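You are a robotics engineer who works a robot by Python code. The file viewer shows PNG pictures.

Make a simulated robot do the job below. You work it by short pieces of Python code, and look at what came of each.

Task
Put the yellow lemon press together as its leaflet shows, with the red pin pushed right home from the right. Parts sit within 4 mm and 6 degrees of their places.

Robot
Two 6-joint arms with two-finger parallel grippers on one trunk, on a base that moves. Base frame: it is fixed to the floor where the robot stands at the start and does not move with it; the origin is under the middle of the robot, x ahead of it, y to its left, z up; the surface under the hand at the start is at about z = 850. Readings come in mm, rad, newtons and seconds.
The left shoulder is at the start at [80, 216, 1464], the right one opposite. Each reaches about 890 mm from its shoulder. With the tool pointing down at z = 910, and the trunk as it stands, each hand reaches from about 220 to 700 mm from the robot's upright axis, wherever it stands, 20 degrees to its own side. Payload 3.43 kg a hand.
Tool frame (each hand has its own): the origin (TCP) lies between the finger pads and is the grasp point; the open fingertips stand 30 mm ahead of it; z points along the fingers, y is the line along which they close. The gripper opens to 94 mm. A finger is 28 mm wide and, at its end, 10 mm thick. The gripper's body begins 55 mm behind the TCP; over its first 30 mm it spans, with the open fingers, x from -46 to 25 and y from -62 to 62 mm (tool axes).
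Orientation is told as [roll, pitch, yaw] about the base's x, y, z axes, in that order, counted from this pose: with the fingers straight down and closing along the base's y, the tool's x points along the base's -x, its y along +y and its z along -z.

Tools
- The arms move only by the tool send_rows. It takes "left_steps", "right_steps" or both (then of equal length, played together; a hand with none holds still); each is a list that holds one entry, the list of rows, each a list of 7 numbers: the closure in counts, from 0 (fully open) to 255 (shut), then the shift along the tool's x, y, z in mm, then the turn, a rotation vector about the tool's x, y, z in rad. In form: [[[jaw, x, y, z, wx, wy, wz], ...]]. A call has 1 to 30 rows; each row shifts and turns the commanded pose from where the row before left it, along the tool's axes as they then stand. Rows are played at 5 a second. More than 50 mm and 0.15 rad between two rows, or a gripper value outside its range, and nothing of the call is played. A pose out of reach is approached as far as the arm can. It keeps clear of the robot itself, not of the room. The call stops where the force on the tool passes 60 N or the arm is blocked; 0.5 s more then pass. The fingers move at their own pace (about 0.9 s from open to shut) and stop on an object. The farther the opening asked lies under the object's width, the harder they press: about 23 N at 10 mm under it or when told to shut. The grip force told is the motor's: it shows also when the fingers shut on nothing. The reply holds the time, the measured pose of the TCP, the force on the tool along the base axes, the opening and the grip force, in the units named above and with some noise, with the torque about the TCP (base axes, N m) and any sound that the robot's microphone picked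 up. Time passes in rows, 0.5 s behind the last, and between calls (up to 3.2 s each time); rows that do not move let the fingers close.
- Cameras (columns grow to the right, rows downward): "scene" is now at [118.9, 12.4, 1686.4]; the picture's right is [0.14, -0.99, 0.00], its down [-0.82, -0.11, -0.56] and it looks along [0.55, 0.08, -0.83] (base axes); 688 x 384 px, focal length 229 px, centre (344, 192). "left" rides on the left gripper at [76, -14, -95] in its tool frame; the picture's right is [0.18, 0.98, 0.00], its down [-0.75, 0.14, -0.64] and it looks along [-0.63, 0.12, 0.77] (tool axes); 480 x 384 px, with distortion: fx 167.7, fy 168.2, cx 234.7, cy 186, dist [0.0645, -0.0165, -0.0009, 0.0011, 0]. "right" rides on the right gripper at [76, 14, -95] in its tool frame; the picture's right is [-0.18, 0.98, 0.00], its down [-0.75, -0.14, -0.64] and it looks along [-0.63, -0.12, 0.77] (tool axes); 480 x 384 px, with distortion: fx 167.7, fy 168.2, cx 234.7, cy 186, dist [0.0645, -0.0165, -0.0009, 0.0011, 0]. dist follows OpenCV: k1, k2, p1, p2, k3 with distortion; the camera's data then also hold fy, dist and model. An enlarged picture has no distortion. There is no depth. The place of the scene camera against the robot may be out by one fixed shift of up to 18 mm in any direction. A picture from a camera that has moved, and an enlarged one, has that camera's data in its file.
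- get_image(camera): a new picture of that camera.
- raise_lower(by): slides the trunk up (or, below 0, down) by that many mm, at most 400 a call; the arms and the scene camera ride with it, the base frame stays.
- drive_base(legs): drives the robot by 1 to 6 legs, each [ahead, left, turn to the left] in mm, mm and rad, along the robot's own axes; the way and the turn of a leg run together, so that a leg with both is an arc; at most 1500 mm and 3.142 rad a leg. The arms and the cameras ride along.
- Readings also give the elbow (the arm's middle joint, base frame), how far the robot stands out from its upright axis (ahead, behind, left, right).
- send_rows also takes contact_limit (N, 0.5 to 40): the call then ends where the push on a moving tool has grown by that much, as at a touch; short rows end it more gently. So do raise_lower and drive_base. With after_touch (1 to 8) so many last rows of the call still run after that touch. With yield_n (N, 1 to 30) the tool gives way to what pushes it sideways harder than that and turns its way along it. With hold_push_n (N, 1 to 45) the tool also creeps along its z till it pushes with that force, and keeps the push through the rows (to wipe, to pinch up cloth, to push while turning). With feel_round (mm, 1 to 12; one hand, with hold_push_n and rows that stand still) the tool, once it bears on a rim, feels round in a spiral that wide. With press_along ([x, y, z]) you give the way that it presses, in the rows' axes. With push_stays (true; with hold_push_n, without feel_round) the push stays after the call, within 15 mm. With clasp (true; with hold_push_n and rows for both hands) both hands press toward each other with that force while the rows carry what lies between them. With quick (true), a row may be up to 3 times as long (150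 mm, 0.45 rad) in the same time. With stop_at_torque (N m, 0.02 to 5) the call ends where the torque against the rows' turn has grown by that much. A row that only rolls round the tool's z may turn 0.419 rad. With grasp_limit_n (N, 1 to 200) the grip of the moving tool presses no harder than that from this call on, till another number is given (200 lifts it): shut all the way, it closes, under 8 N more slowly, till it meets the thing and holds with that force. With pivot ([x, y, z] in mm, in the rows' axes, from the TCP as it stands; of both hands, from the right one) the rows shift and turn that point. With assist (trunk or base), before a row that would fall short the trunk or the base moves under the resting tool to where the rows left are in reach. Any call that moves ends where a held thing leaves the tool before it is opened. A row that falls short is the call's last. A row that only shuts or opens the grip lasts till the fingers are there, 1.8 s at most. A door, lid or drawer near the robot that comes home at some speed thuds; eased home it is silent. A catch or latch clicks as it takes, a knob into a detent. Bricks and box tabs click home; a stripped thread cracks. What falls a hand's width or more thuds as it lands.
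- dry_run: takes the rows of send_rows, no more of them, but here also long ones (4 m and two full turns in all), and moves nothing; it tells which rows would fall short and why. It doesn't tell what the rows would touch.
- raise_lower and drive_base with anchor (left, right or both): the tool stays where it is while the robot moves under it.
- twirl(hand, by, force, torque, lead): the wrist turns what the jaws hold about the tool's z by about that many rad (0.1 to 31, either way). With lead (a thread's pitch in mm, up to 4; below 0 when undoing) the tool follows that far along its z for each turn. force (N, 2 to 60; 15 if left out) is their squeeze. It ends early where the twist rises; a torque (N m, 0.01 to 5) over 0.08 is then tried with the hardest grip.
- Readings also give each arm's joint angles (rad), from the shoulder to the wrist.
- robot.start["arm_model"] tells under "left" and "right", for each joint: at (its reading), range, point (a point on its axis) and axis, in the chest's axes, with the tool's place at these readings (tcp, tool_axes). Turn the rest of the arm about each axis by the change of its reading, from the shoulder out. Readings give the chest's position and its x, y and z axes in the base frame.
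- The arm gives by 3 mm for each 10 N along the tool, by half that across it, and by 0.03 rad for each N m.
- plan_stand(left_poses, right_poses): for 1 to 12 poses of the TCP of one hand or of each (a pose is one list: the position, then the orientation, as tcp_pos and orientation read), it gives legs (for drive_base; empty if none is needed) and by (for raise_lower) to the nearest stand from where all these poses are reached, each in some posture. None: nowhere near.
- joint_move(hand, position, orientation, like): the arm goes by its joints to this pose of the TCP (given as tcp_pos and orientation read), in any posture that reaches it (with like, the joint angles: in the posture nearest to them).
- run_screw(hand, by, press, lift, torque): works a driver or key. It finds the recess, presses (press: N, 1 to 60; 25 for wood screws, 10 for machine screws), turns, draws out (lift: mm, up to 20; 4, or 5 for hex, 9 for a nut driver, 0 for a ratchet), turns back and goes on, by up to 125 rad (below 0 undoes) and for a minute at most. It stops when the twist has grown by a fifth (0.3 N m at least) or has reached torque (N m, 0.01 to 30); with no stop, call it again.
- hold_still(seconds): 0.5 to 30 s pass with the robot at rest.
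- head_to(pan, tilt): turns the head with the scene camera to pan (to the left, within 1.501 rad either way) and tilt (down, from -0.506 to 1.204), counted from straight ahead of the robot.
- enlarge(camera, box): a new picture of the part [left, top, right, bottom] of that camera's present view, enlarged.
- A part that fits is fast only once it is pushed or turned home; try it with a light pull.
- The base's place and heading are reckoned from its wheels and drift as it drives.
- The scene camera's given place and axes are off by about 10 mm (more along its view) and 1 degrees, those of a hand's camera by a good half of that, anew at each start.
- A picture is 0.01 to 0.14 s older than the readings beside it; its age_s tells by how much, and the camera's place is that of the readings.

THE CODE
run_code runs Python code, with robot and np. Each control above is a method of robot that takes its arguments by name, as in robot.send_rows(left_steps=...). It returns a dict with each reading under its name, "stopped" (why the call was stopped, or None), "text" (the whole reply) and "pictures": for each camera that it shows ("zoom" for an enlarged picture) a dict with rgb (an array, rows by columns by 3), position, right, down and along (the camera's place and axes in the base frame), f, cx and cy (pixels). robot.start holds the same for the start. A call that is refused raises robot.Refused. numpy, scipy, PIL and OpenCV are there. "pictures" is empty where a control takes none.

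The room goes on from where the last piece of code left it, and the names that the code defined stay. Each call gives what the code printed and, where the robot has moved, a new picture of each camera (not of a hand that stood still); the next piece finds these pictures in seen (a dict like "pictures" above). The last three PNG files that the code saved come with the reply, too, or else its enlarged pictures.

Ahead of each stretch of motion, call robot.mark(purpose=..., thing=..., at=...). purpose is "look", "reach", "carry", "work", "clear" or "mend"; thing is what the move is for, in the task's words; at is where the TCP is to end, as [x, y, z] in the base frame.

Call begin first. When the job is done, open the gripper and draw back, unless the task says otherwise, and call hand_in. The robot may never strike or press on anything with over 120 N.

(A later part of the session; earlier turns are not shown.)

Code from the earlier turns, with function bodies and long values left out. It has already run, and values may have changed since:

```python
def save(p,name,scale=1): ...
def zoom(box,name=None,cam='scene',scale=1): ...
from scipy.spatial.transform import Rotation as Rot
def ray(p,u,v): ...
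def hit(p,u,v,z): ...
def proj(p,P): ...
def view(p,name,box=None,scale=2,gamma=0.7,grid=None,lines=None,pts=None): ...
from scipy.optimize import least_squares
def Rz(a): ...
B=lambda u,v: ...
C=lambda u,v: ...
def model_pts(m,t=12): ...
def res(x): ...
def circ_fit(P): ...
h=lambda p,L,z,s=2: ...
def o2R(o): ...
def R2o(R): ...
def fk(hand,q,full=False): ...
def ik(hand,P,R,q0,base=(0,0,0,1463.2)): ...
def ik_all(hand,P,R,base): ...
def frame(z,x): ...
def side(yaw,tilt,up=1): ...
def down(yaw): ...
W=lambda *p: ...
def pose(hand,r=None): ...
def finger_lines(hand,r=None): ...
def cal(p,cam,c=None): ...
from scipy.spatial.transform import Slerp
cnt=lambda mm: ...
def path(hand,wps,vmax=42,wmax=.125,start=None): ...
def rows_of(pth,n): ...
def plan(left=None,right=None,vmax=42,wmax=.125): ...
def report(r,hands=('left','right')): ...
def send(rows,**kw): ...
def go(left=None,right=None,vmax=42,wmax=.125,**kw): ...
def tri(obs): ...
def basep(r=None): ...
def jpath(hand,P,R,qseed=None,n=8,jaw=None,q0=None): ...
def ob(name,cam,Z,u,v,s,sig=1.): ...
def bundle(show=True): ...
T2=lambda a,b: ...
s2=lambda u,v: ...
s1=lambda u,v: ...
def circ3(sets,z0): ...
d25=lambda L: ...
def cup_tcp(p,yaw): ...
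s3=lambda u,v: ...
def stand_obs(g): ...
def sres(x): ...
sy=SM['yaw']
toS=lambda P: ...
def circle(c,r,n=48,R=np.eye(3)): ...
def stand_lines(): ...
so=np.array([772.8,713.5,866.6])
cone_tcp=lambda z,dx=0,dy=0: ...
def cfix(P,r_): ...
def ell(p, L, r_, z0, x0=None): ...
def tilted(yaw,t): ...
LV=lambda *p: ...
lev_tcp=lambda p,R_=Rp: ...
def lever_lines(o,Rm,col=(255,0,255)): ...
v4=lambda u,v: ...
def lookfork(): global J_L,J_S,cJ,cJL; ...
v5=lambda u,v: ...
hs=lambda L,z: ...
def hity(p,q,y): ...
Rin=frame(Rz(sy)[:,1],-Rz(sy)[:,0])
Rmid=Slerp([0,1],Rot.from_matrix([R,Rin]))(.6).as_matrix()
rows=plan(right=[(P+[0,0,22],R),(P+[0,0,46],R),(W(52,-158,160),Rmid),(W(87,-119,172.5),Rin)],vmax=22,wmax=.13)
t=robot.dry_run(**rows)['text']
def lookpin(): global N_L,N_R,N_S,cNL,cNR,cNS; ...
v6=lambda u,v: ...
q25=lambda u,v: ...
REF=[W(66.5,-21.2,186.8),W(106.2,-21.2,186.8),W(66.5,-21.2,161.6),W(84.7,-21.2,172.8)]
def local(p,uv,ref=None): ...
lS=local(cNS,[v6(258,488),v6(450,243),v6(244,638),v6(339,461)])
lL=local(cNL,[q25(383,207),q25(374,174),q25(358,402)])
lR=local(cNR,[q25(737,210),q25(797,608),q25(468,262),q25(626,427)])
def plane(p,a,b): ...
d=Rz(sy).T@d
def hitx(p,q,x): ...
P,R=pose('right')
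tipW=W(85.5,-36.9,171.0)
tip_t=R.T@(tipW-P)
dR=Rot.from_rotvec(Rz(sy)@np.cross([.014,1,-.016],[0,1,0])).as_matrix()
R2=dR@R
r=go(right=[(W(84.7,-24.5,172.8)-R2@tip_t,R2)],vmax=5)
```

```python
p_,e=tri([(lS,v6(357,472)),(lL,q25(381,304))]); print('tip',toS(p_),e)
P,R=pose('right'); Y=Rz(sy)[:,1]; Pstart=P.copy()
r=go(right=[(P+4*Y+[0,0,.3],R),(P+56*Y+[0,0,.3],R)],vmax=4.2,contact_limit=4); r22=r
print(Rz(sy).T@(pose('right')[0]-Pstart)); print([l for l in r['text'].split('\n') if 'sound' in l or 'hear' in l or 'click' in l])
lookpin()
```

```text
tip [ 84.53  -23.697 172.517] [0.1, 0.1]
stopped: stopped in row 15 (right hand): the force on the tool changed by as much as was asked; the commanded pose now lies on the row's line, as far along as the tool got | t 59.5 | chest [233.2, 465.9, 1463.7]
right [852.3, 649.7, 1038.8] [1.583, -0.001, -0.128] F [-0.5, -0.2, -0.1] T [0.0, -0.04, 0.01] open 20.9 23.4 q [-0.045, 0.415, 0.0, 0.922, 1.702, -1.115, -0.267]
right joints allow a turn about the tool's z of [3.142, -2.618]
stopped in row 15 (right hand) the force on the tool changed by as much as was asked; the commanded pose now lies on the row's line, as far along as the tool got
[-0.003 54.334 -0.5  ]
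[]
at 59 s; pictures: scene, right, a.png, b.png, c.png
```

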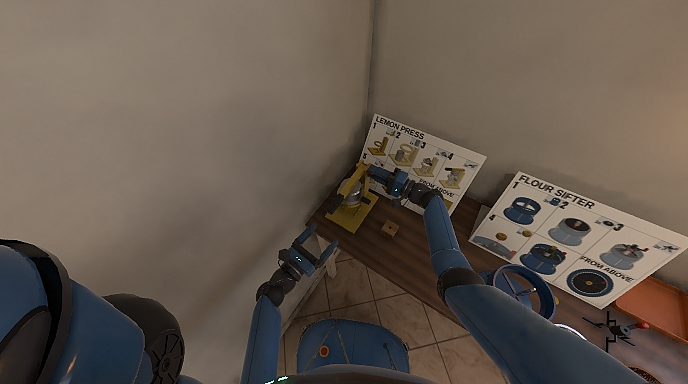

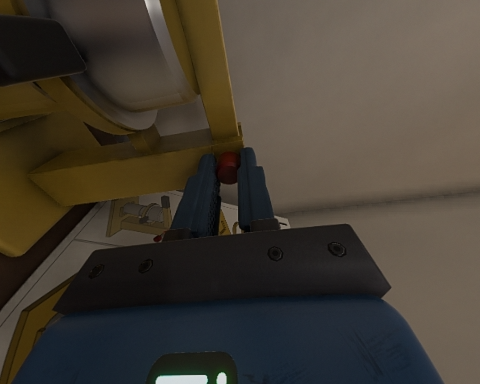

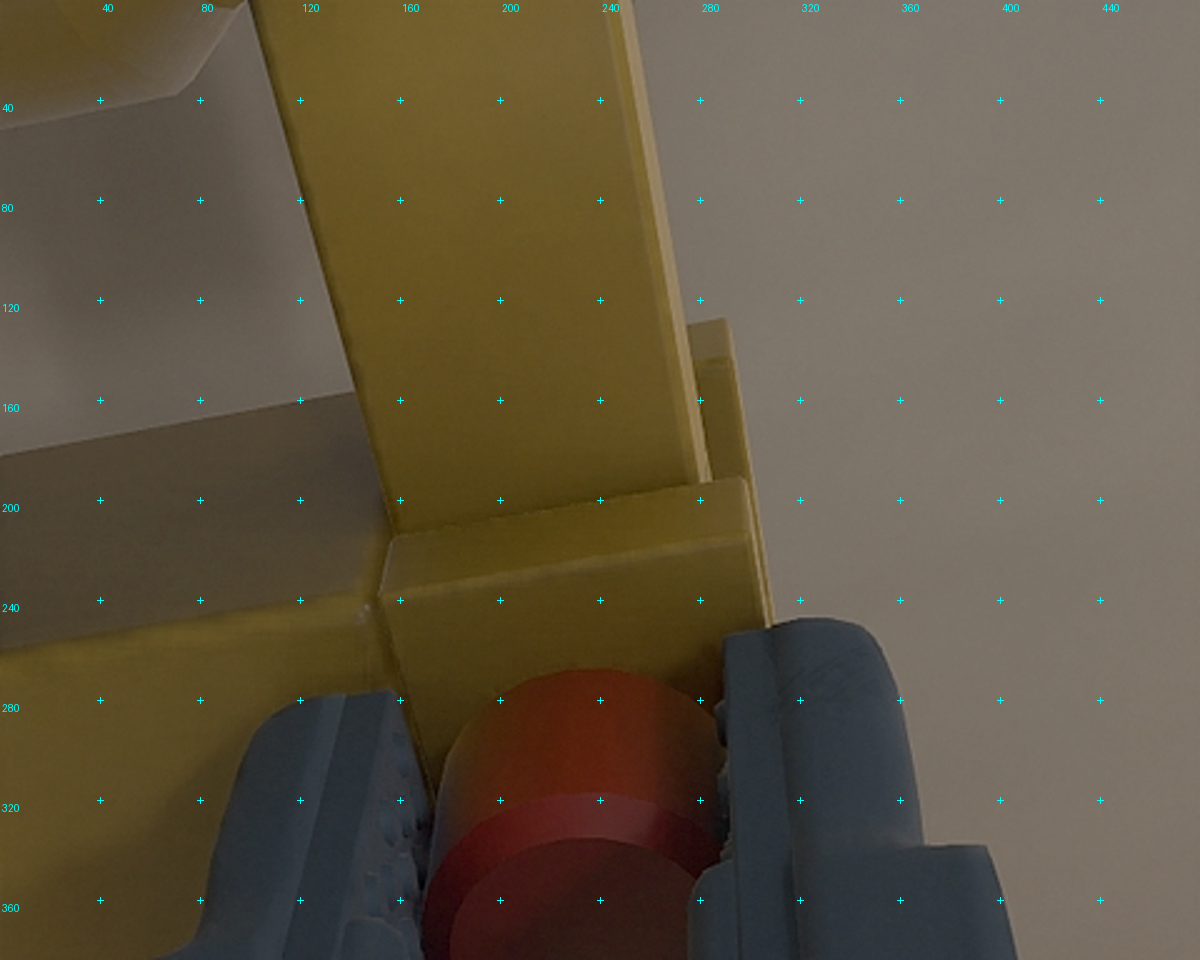

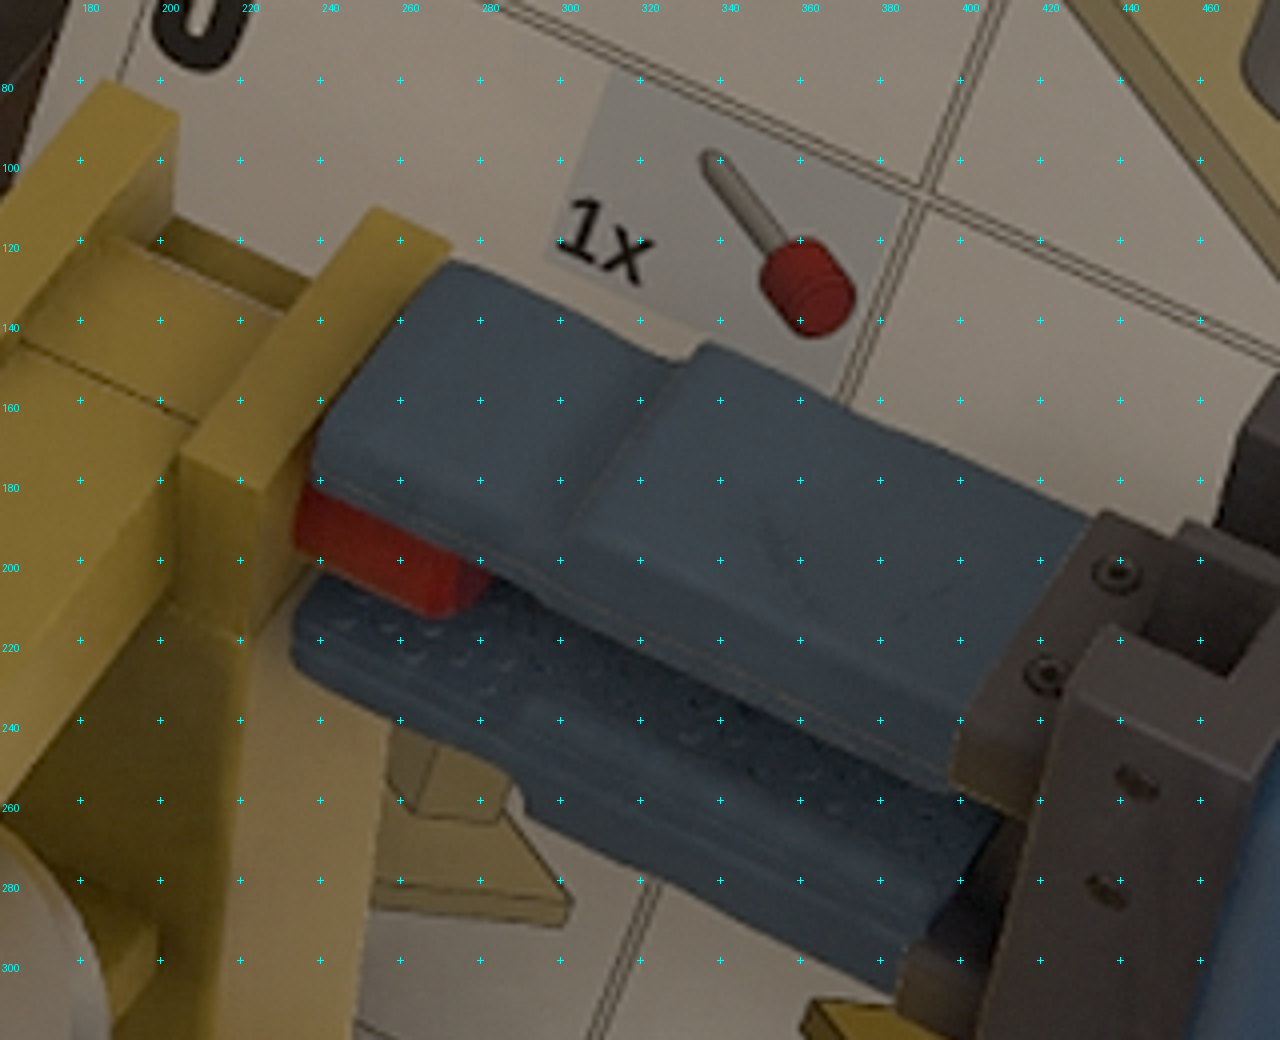

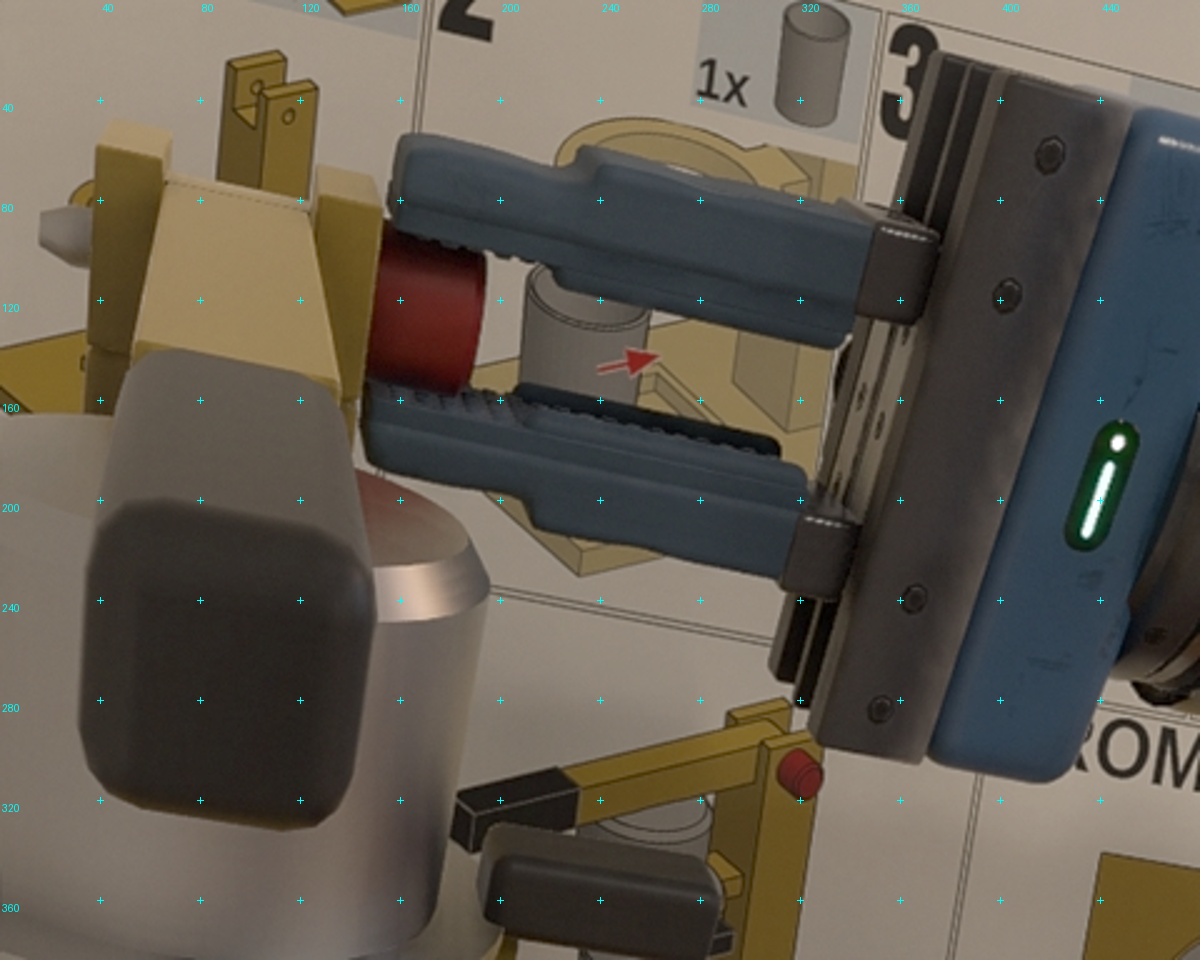

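```python
print('tip',hitx(lL,q25(41,231),84.7))
P,R=pose('right')
r=go(right=[(P+3*Y,R)],vmax=1,contact_limit=10); r23=r
print(Rz(sy).T@(pose('right')[0]-Pstart)); print(r['text'])
lookpin()
```

```text
tip [ 84.7  30.  172.4]
stopped: None | t 60.5 | chest [233.4, 465.8, 1463.4]
right [852.4, 649.7, 1038.7] [1.585, -0.001, -0.128] F [-1.7, -4.1, -0.2] T [-0.02, 0.0, 0.02] open 20.9 22.7 q [-0.047, 0.421, 0.0, 0.911, 1.707, -1.114, -0.274]
right joints allow a turn about the tool's z of [3.142, -2.618]
[ 0.096 54.348 -0.6  ]
clock: 60.5
left_tcp_pos: [559.2, 722.6, 1005.4]
left_orientation: [-0.026, 1.537, 2.9]
left_contact_force: [-0.1, 0.0, 1.1]
left_ft_torque: [0.01, -0.02, 0.03]
left_opening: 80.2
left_finger_force: 0.1
left_joint angles: [0.262, -0.559, 0.0, 1.841, 1.81, -0.805, 1.201]
left_elbow: [110.1, 610.1, 1138.9]
right_tcp_pos: [852.4, 649.7, 1038.7]
right_orientation: [1.585, -0.001, -0.128]
right_contact_force: [-1.7, -4.1, -0.2]
right_ft_torque: [-0.02, 0.0, 0.02]
right_opening: 20.9
right_finger_force: 22.7
right_joint angles: [-0.047, 0.421, 0.0, 0.911, 1.707, -1.114, -0.274]
right_elbow: [544.5, 345.1, 1149.4]
right joints allow a turn about the tool's z of: [3.142, -2.618]
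trunk travel left (down, up): [-795.0, 45.0]
robot x, y, heading: [232.1, 462.5, 0.299]
stands out: [671.0, 403.0, 353.0, 368.0]
chest position: [233.4, 465.8, 1463.4]
chest axes: [[0.9558, 0.2941, 0.0005], [-0.2941, 0.9558, 0.0007], [-0.0003, -0.0008, 1.0]]
head pan, tilt: [0.138, 0.979]
at 61 s; pictures: scene, a.png, b.png, c.png
```

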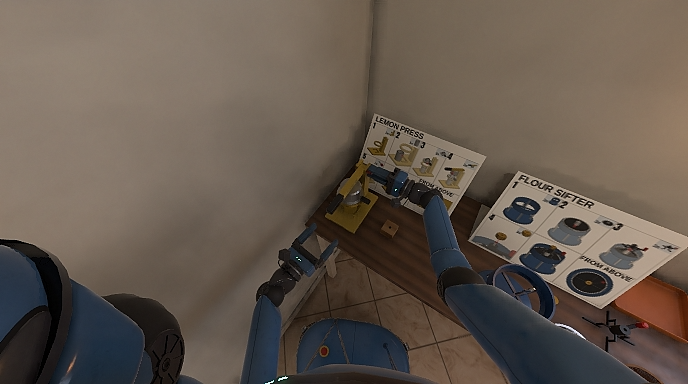

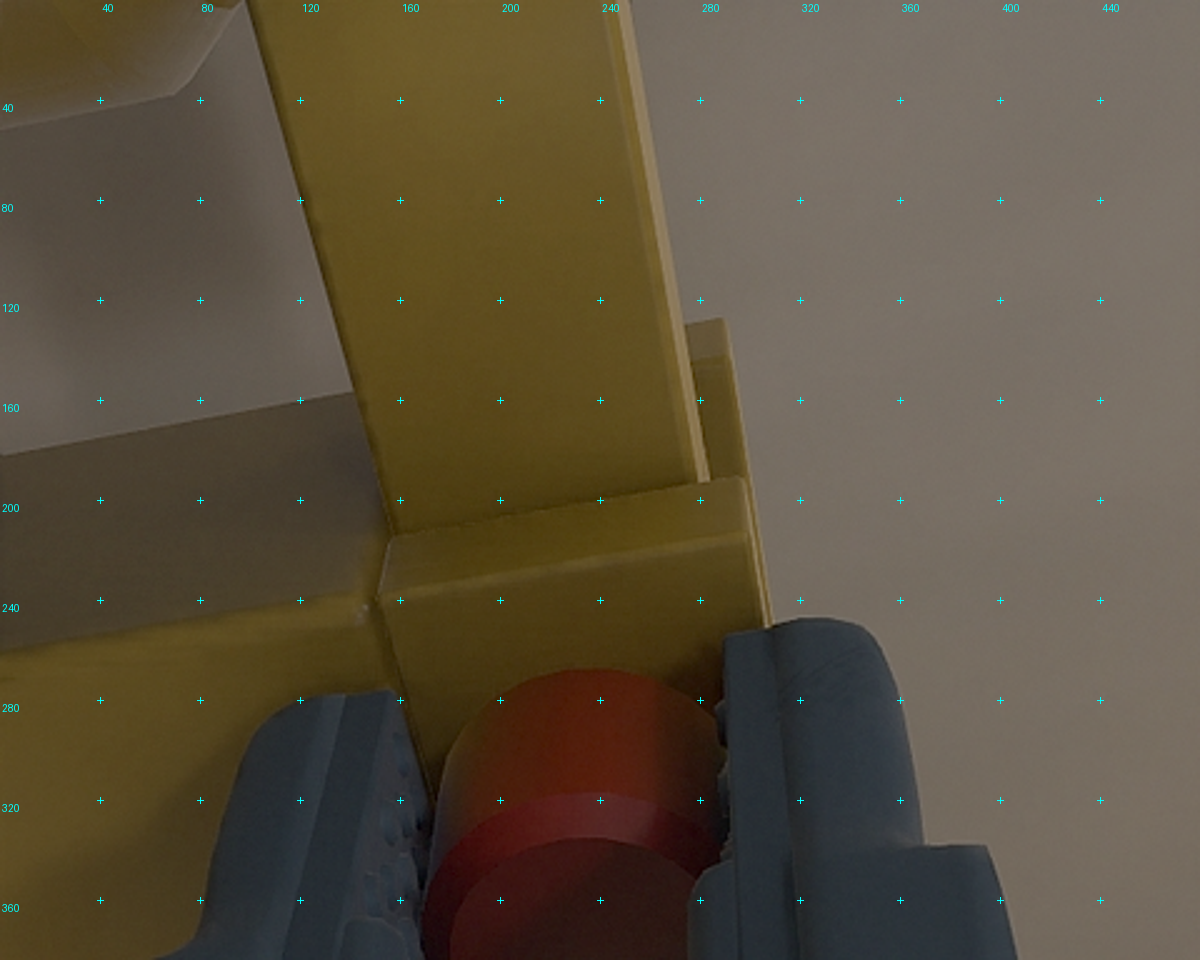

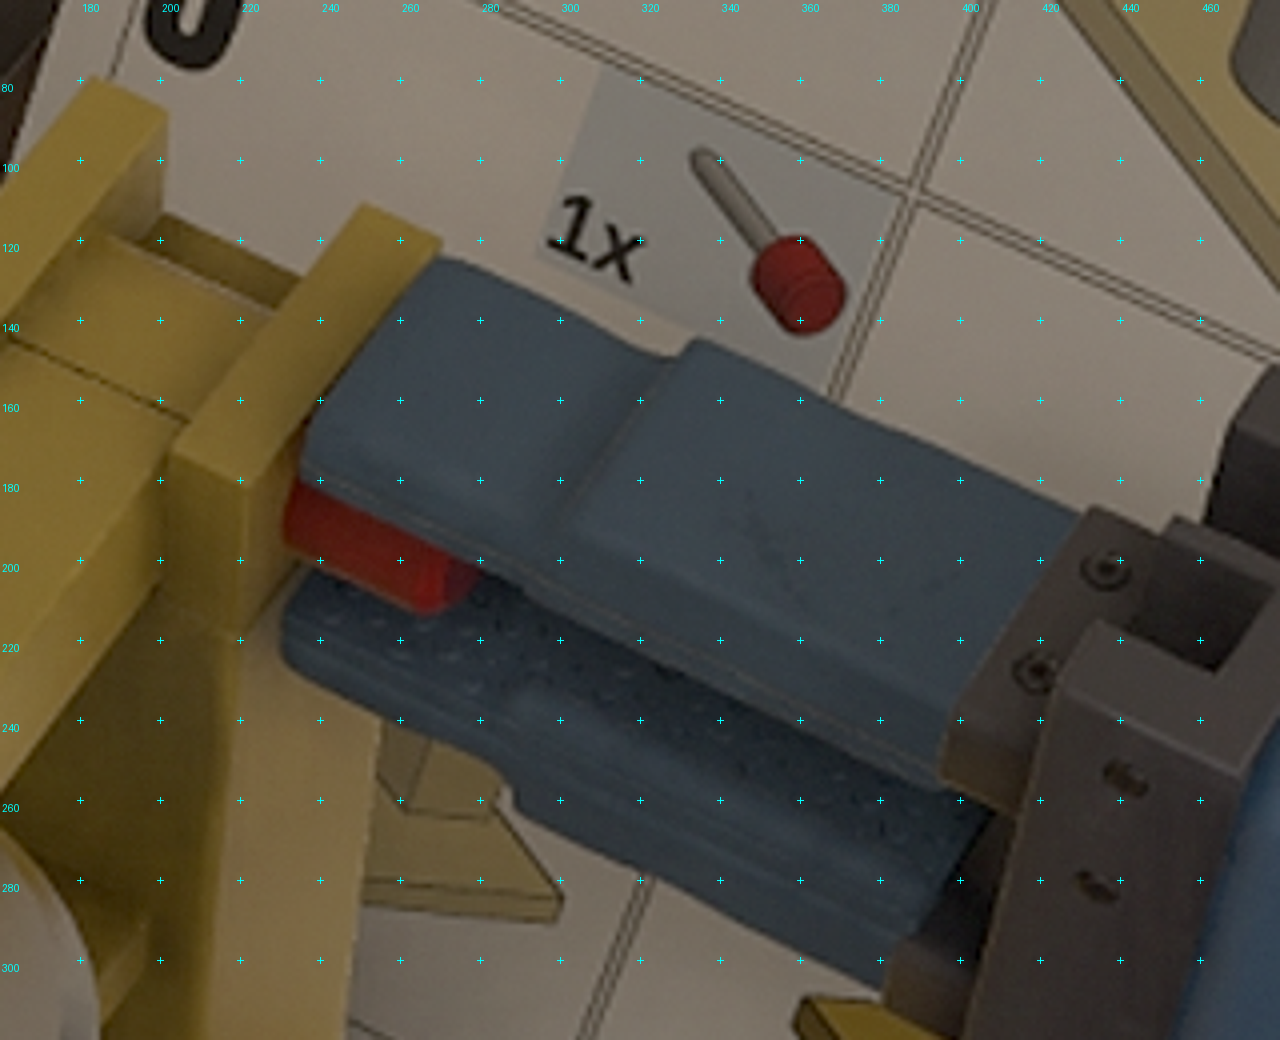

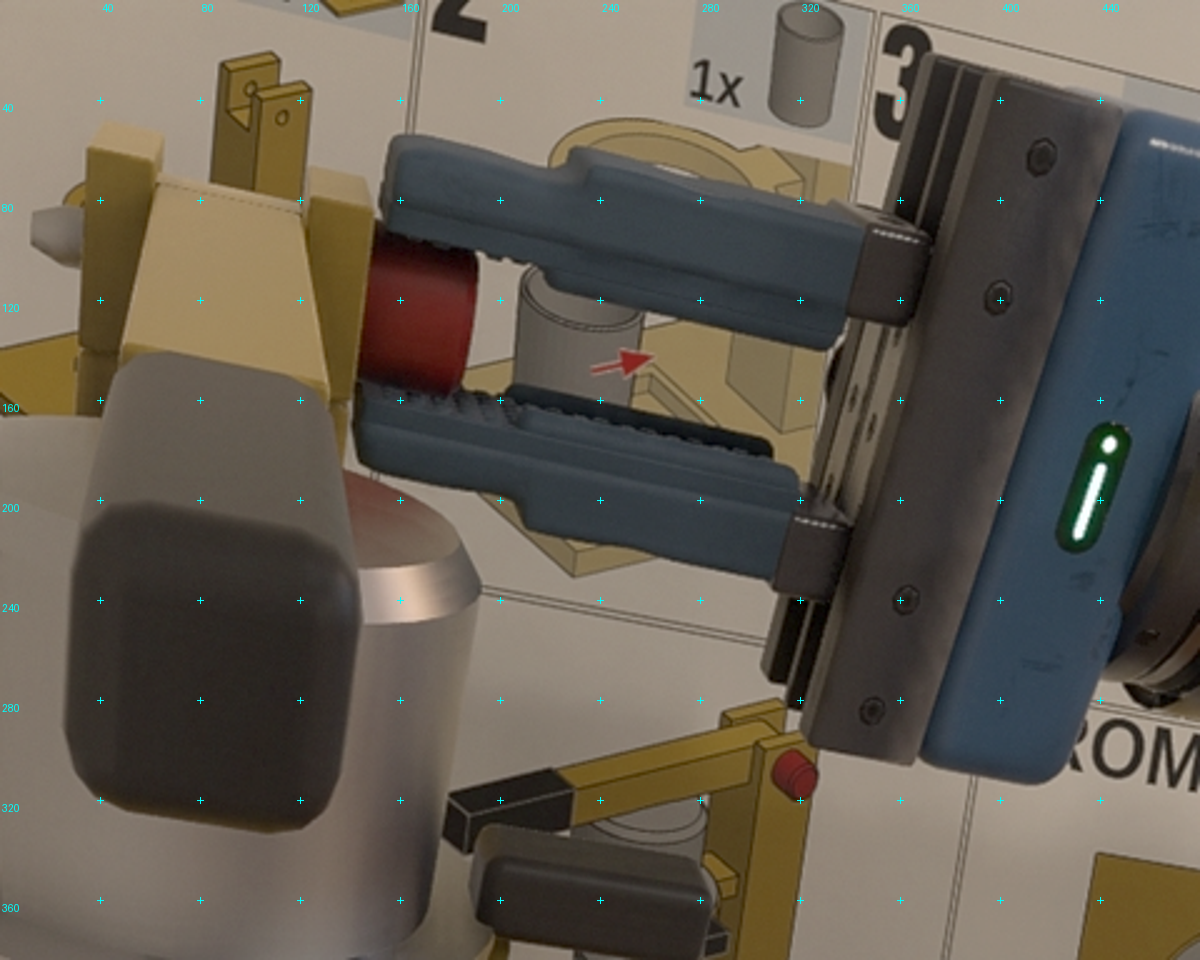

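```python
r=send({'right_steps':[[[255,0,0,1.5,0,0,0]]*4]},contact_limit=10); r24=r
print(Rz(sy).T@(pose('right')[0]-Pstart)); print([l for l in r['text'].split('\n') if not any(l.startswith(k) for k in robot.start)])
N_L=zoom([195,40,295,120],cam='left'); view(N_L,'a.png',scale=2.5,grid=40)
Z_=zoom([160,110,280,206],cam='left'); view(Z_,'b.png',scale=2)
```

```text
stopped: None | t 61.7 | chest [233.0, 463.7, 1462.8]
right [851.8, 651.7, 1040.9] [1.583, -0.003, -0.13] F [-4.6, -12.2, 2.5] T [-0.12, -0.04, -0.02] open 20.9 23.6 q [-0.054, 0.428, 0.0, 0.902, 1.707, -1.107, -0.276]
right joints allow a turn about the tool's z of [3.142, -2.618]
[-0.778 56.245  1.6  ]
["right joints allow a turn about the tool's z of: [3.142, -2.618]"]
at 62 s; pictures: scene, a.png, b.png
```

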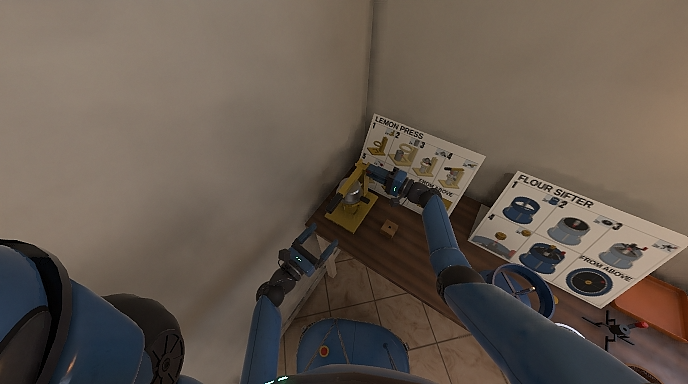

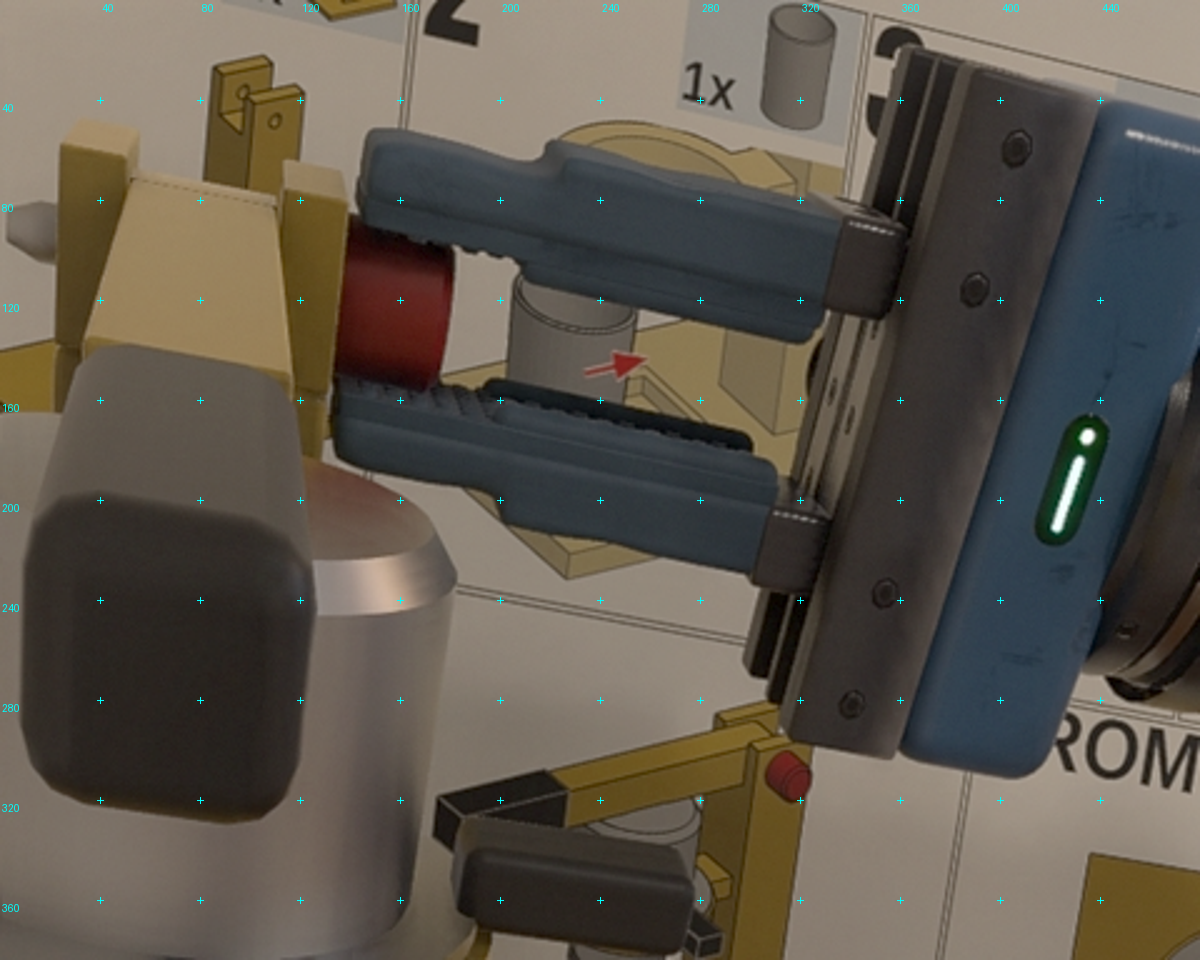

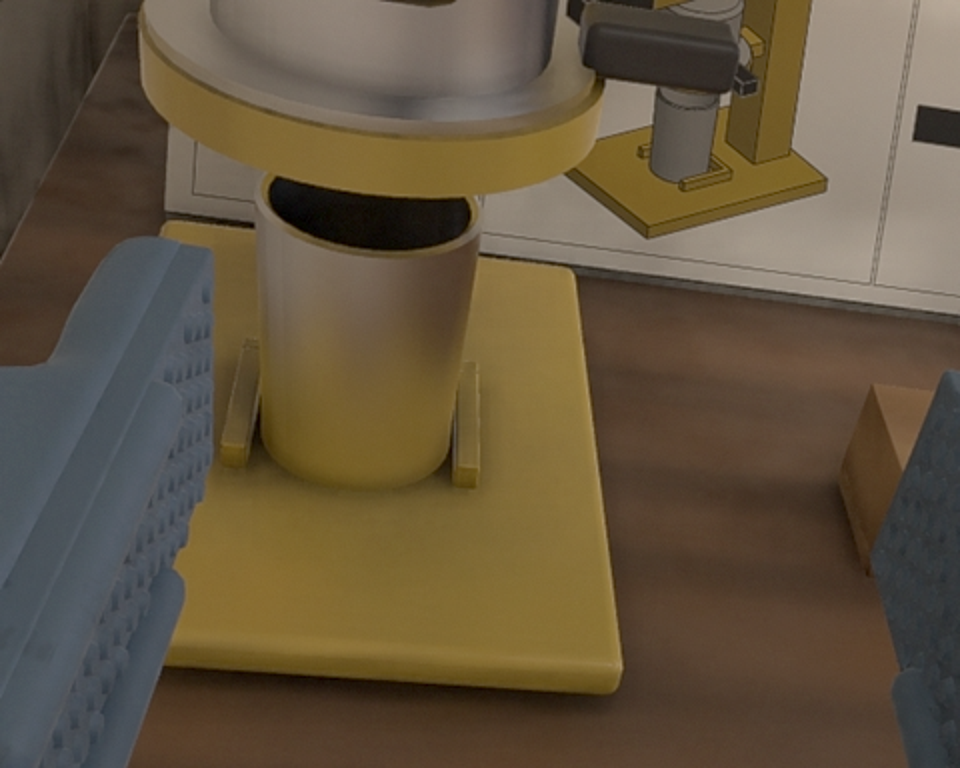

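```python
r=send({'right_steps':[[[255,0,0,-1.5,0,0,0]]*5]}); r25=r
print(Rz(sy).T@(pose('right')[0]-Pstart))
N_L=zoom([195,40,295,120],cam='left'); view(N_L,'a.png',scale=2.5,grid=40)
Z_=zoom([160,110,280,206],cam='left'); view(Z_,'b.png',scale=2)
```

```text
stopped: None | t 62.9 | chest [233.0, 465.0, 1463.1]
right [852.5, 649.5, 1039.4] [1.585, -0.001, -0.13] F [-0.3, -5.2, -0.1] T [-0.05, -0.01, -0.02] open 20.9 23.2 q [-0.045, 0.419, 0.0, 0.915, 1.705, -1.114, -0.272]
right joints allow a turn about the tool's z of [3.142, -2.618]
[ 0.223 54.164  0.1  ]
at 63 s; pictures: scene, left, a.png, b.png
```

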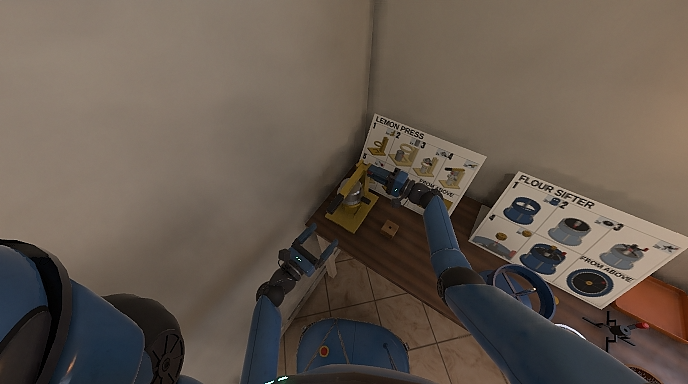

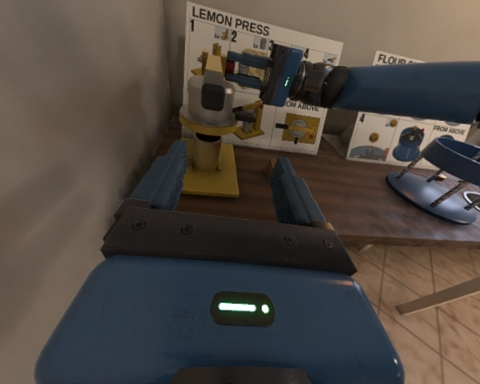

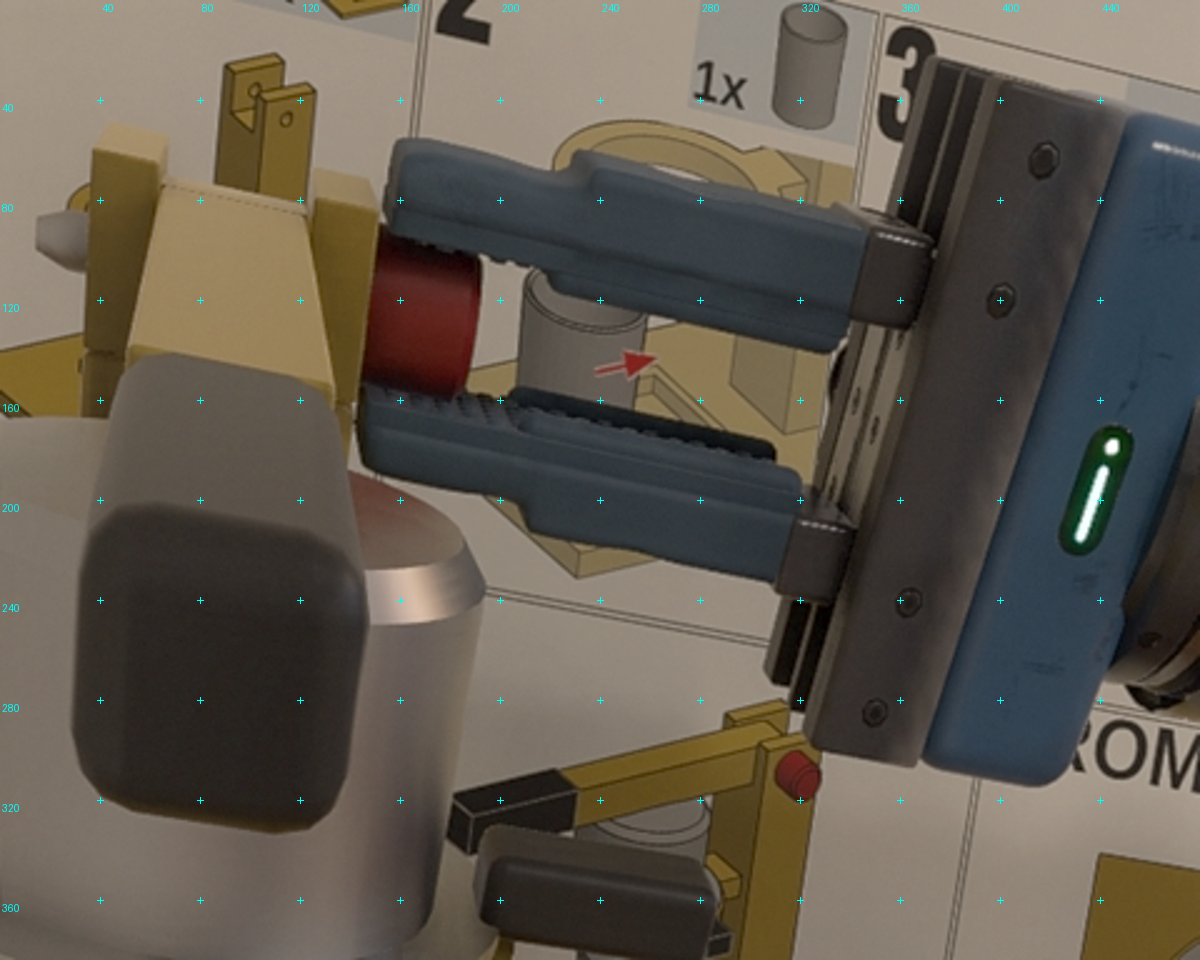

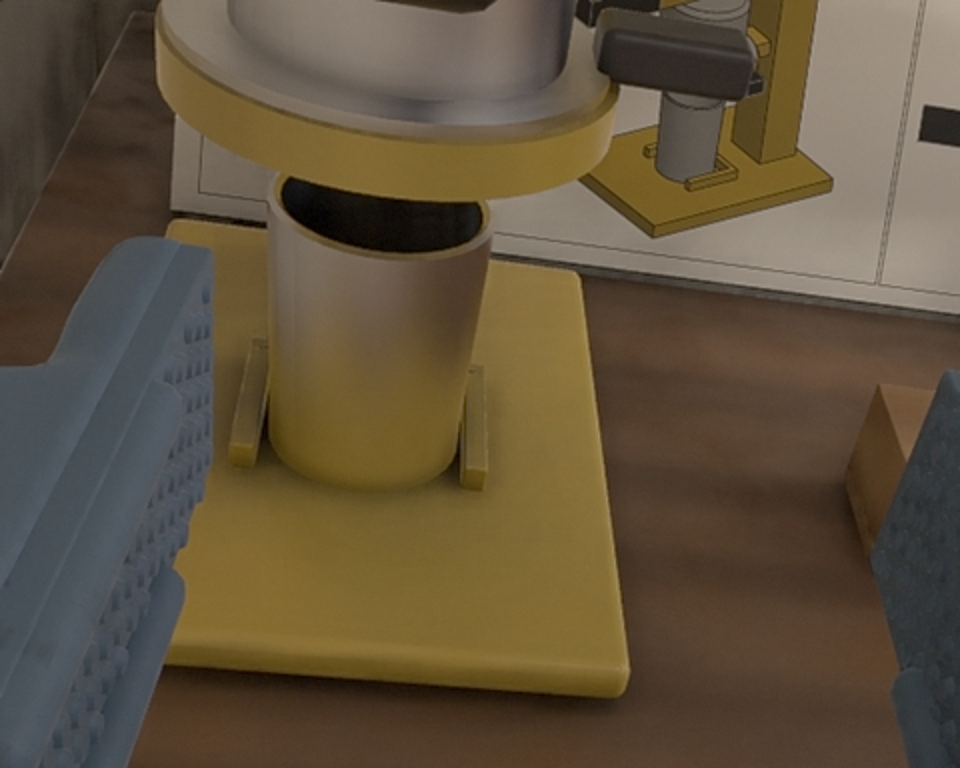

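```python
P,R=pose('right'); Pe=P+Rz(sy)@np.array([-25,-135,25])
robot.mark(purpose='clear',thing='red pin',at=Pe.tolist())
r=send({'right_steps':[[[cnt(56),0,0,-1,0,0,0],[cnt(56),0,0,0,0,0,0],[cnt(56),0,0,0,0,0,0]]]})
if r['right_opening']>45:
    r=go(right=[(P-40*Y,R),(Pe,R,0)],vmax=28)
lookpin()
O_S=zoom([280,150,430,234]); cO=cal(O_S,'scene'); view(cO,'a.png',box=[130,0,490,384],scale=3,grid=20)
O_R=zoom([90,0,290,160],cam='right'); view(O_R,'b.png',scale=2.5)
view(cNL,'c.png',scale=2.5,grid=40)
```

```text
stopped: None | t 63.8 | chest [234.3, 466.7, 1462.9]
right [852.5, 650.4, 1039.2] [1.585, -0.001, -0.13] F [0.2, -0.4, -0.2] T [0.0, 0.0, 0.02] open 55.6 0.0 q [-0.045, 0.419, 0.0, 0.915, 1.707, -1.114, -0.272]
left_mean force [0.03, -0.09, 0.0]
right_mean force [-0.86, -0.83, 0.69]
right joints allow a turn about the tool's z of [3.142, -2.618]
stopped: None | t 65.3 | chest [234.1, 466.6, 1462.9]
right [809.3, 518.9, 1064.9] [1.583, 0.005, -0.13] F [0.0, 0.4, 0.0] T [0.03, 0.0, 0.02] open 93.6 0.1 q [0.223, 0.161, 0.0, 1.372, 1.59, -1.365, -0.038]
right joints allow a turn about the tool's z of [2.967, -2.967]
at 65 s; pictures: scene, right, a.png, b.png, c.png
```

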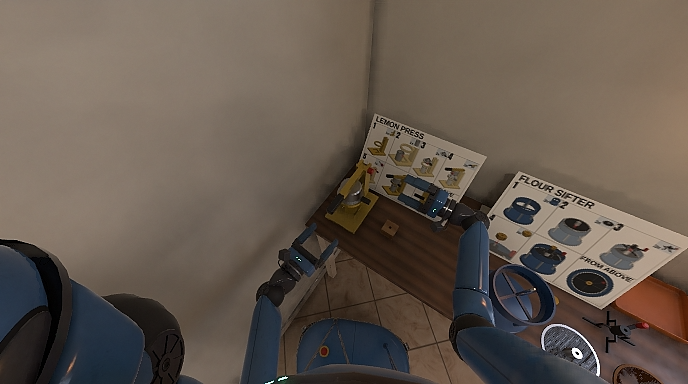

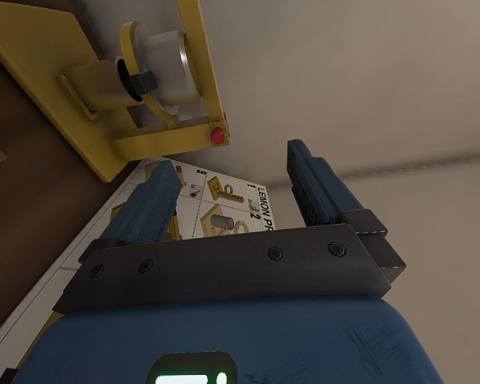

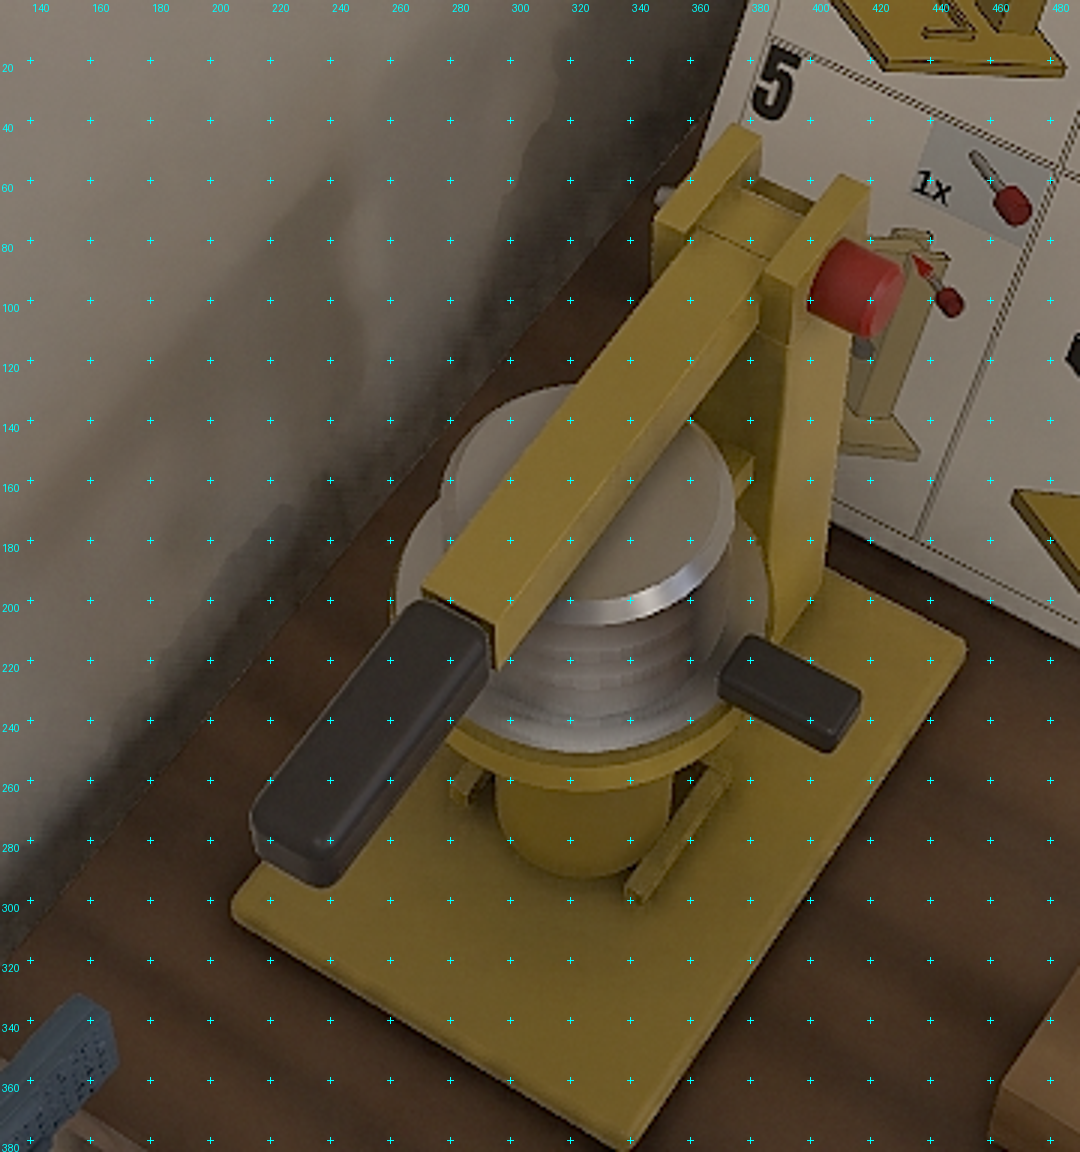

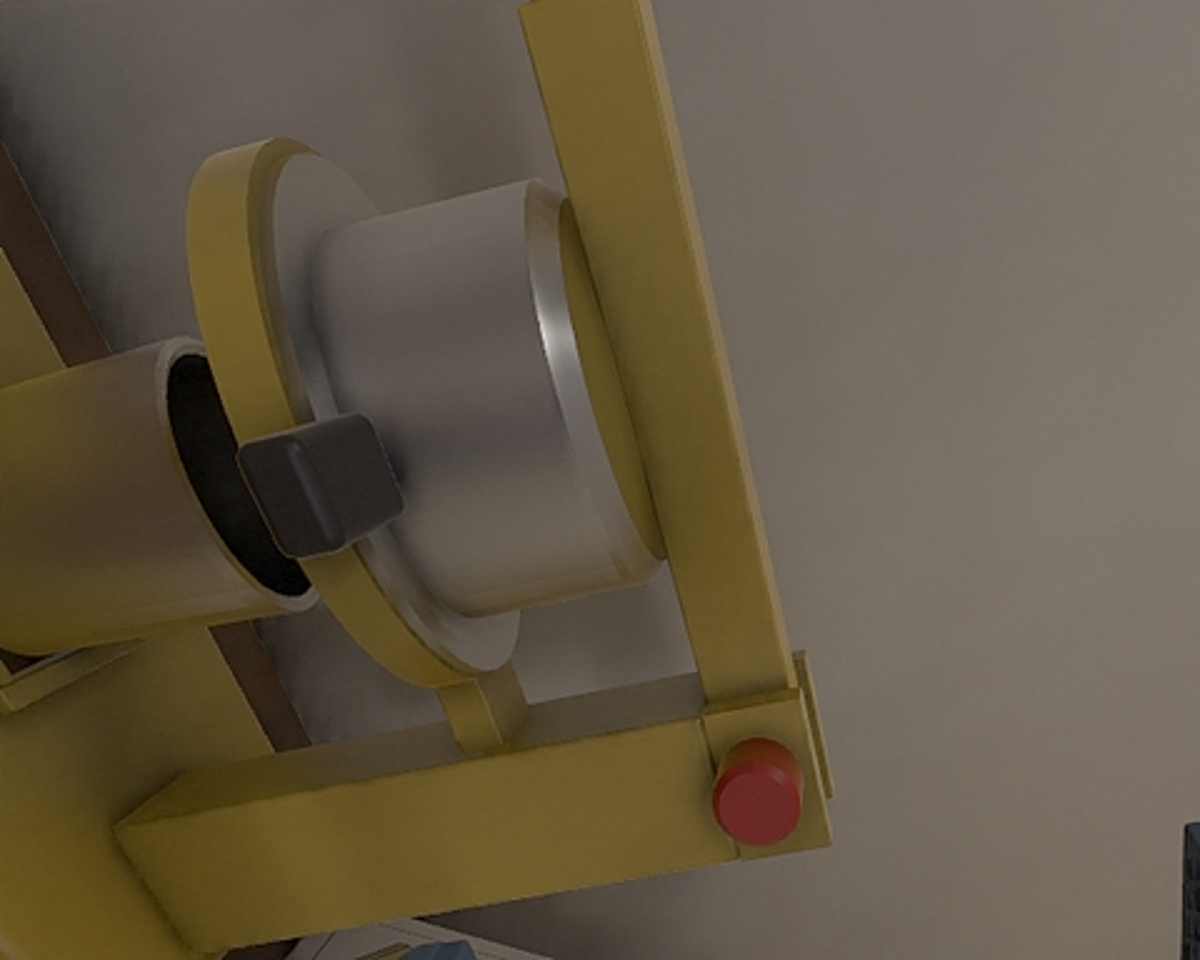

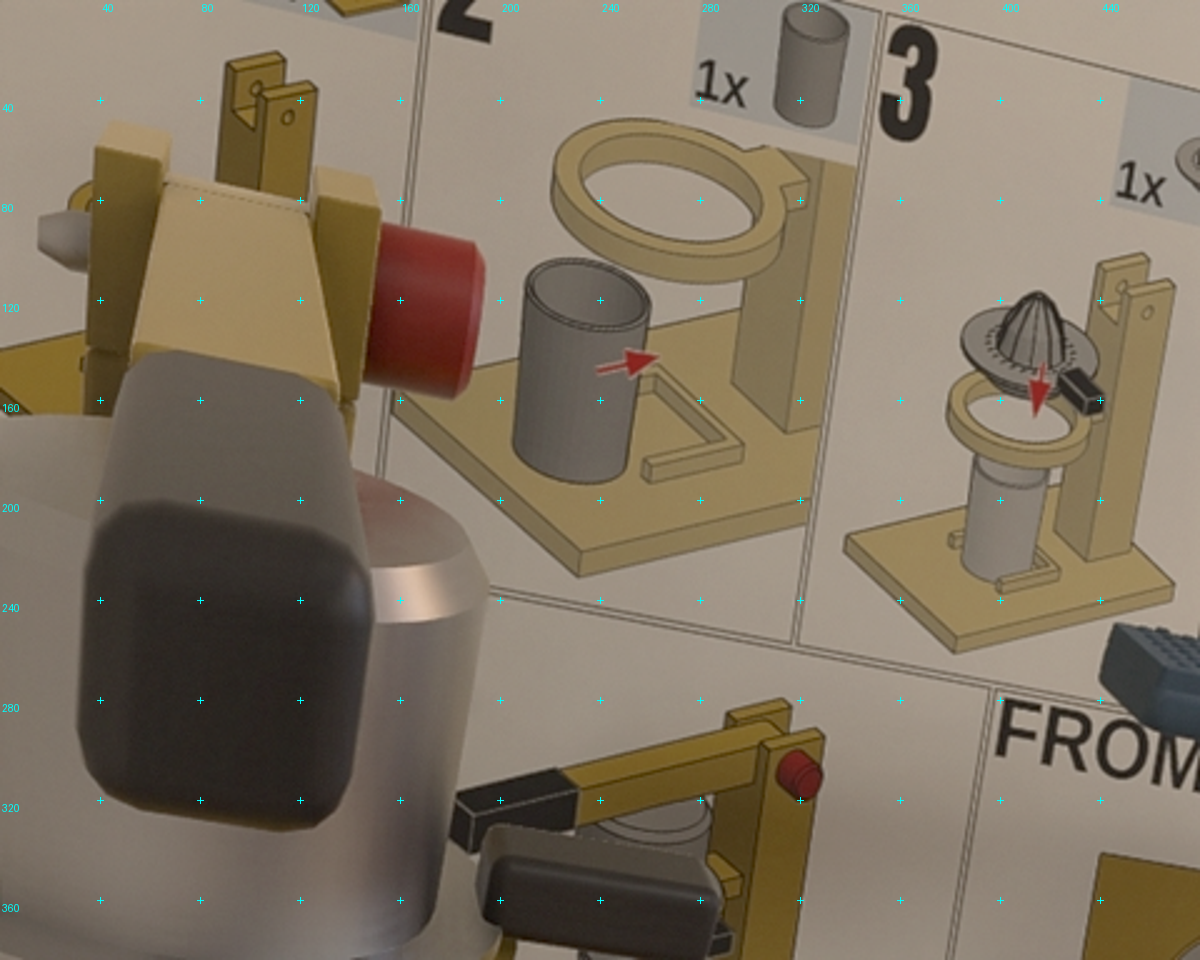

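```python
H_=lambda L,z:np.array([toS(hit(cO,*s3(*q),z)) for q in L])
print('cup',circ_fit(H_([(497,812),(515,848),(550,872),(590,879),(625,871),(668,812)],868)))
print('cone',cfix(H_([(397,592),(420,520),(769,592),(690,722),(585,752),(500,735)],980),50))
q=H_([(750,632),(863,694)],988); print('handle deg',np.degrees(np.arctan2(*(q[1]-q[0])[[1,0]])))
q=H_([(422,587),(495,626),(701,229),(768,260)],so[2]+183.6); print('lever',q.round(1),np.degrees(np.arctan2(*(q[2]-q[0])[[1,0]])))
print('pin tip',hitx(lL,q25(40,234),84.7))
view(seen['scene'],'a.png',box=[280,100,688,384],scale=3)
```

```text
cup (array([-0.36 , -1.212]), np.float64(25.460490441014613))
cone (array([-0.3,  0. ]), np.float64(0.22))
handle deg -91.08255397412913
lever [[-60.4   8.3 183.6]
 [-60.3 -12.7 183.6]
 [ 72.3  10.3 183.6]
 [ 72.7  -9.8 183.6]] 0.8786154287320397
pin tip [ 84.7  30.1 172. ]
at 65 s; pictures: a.png
```

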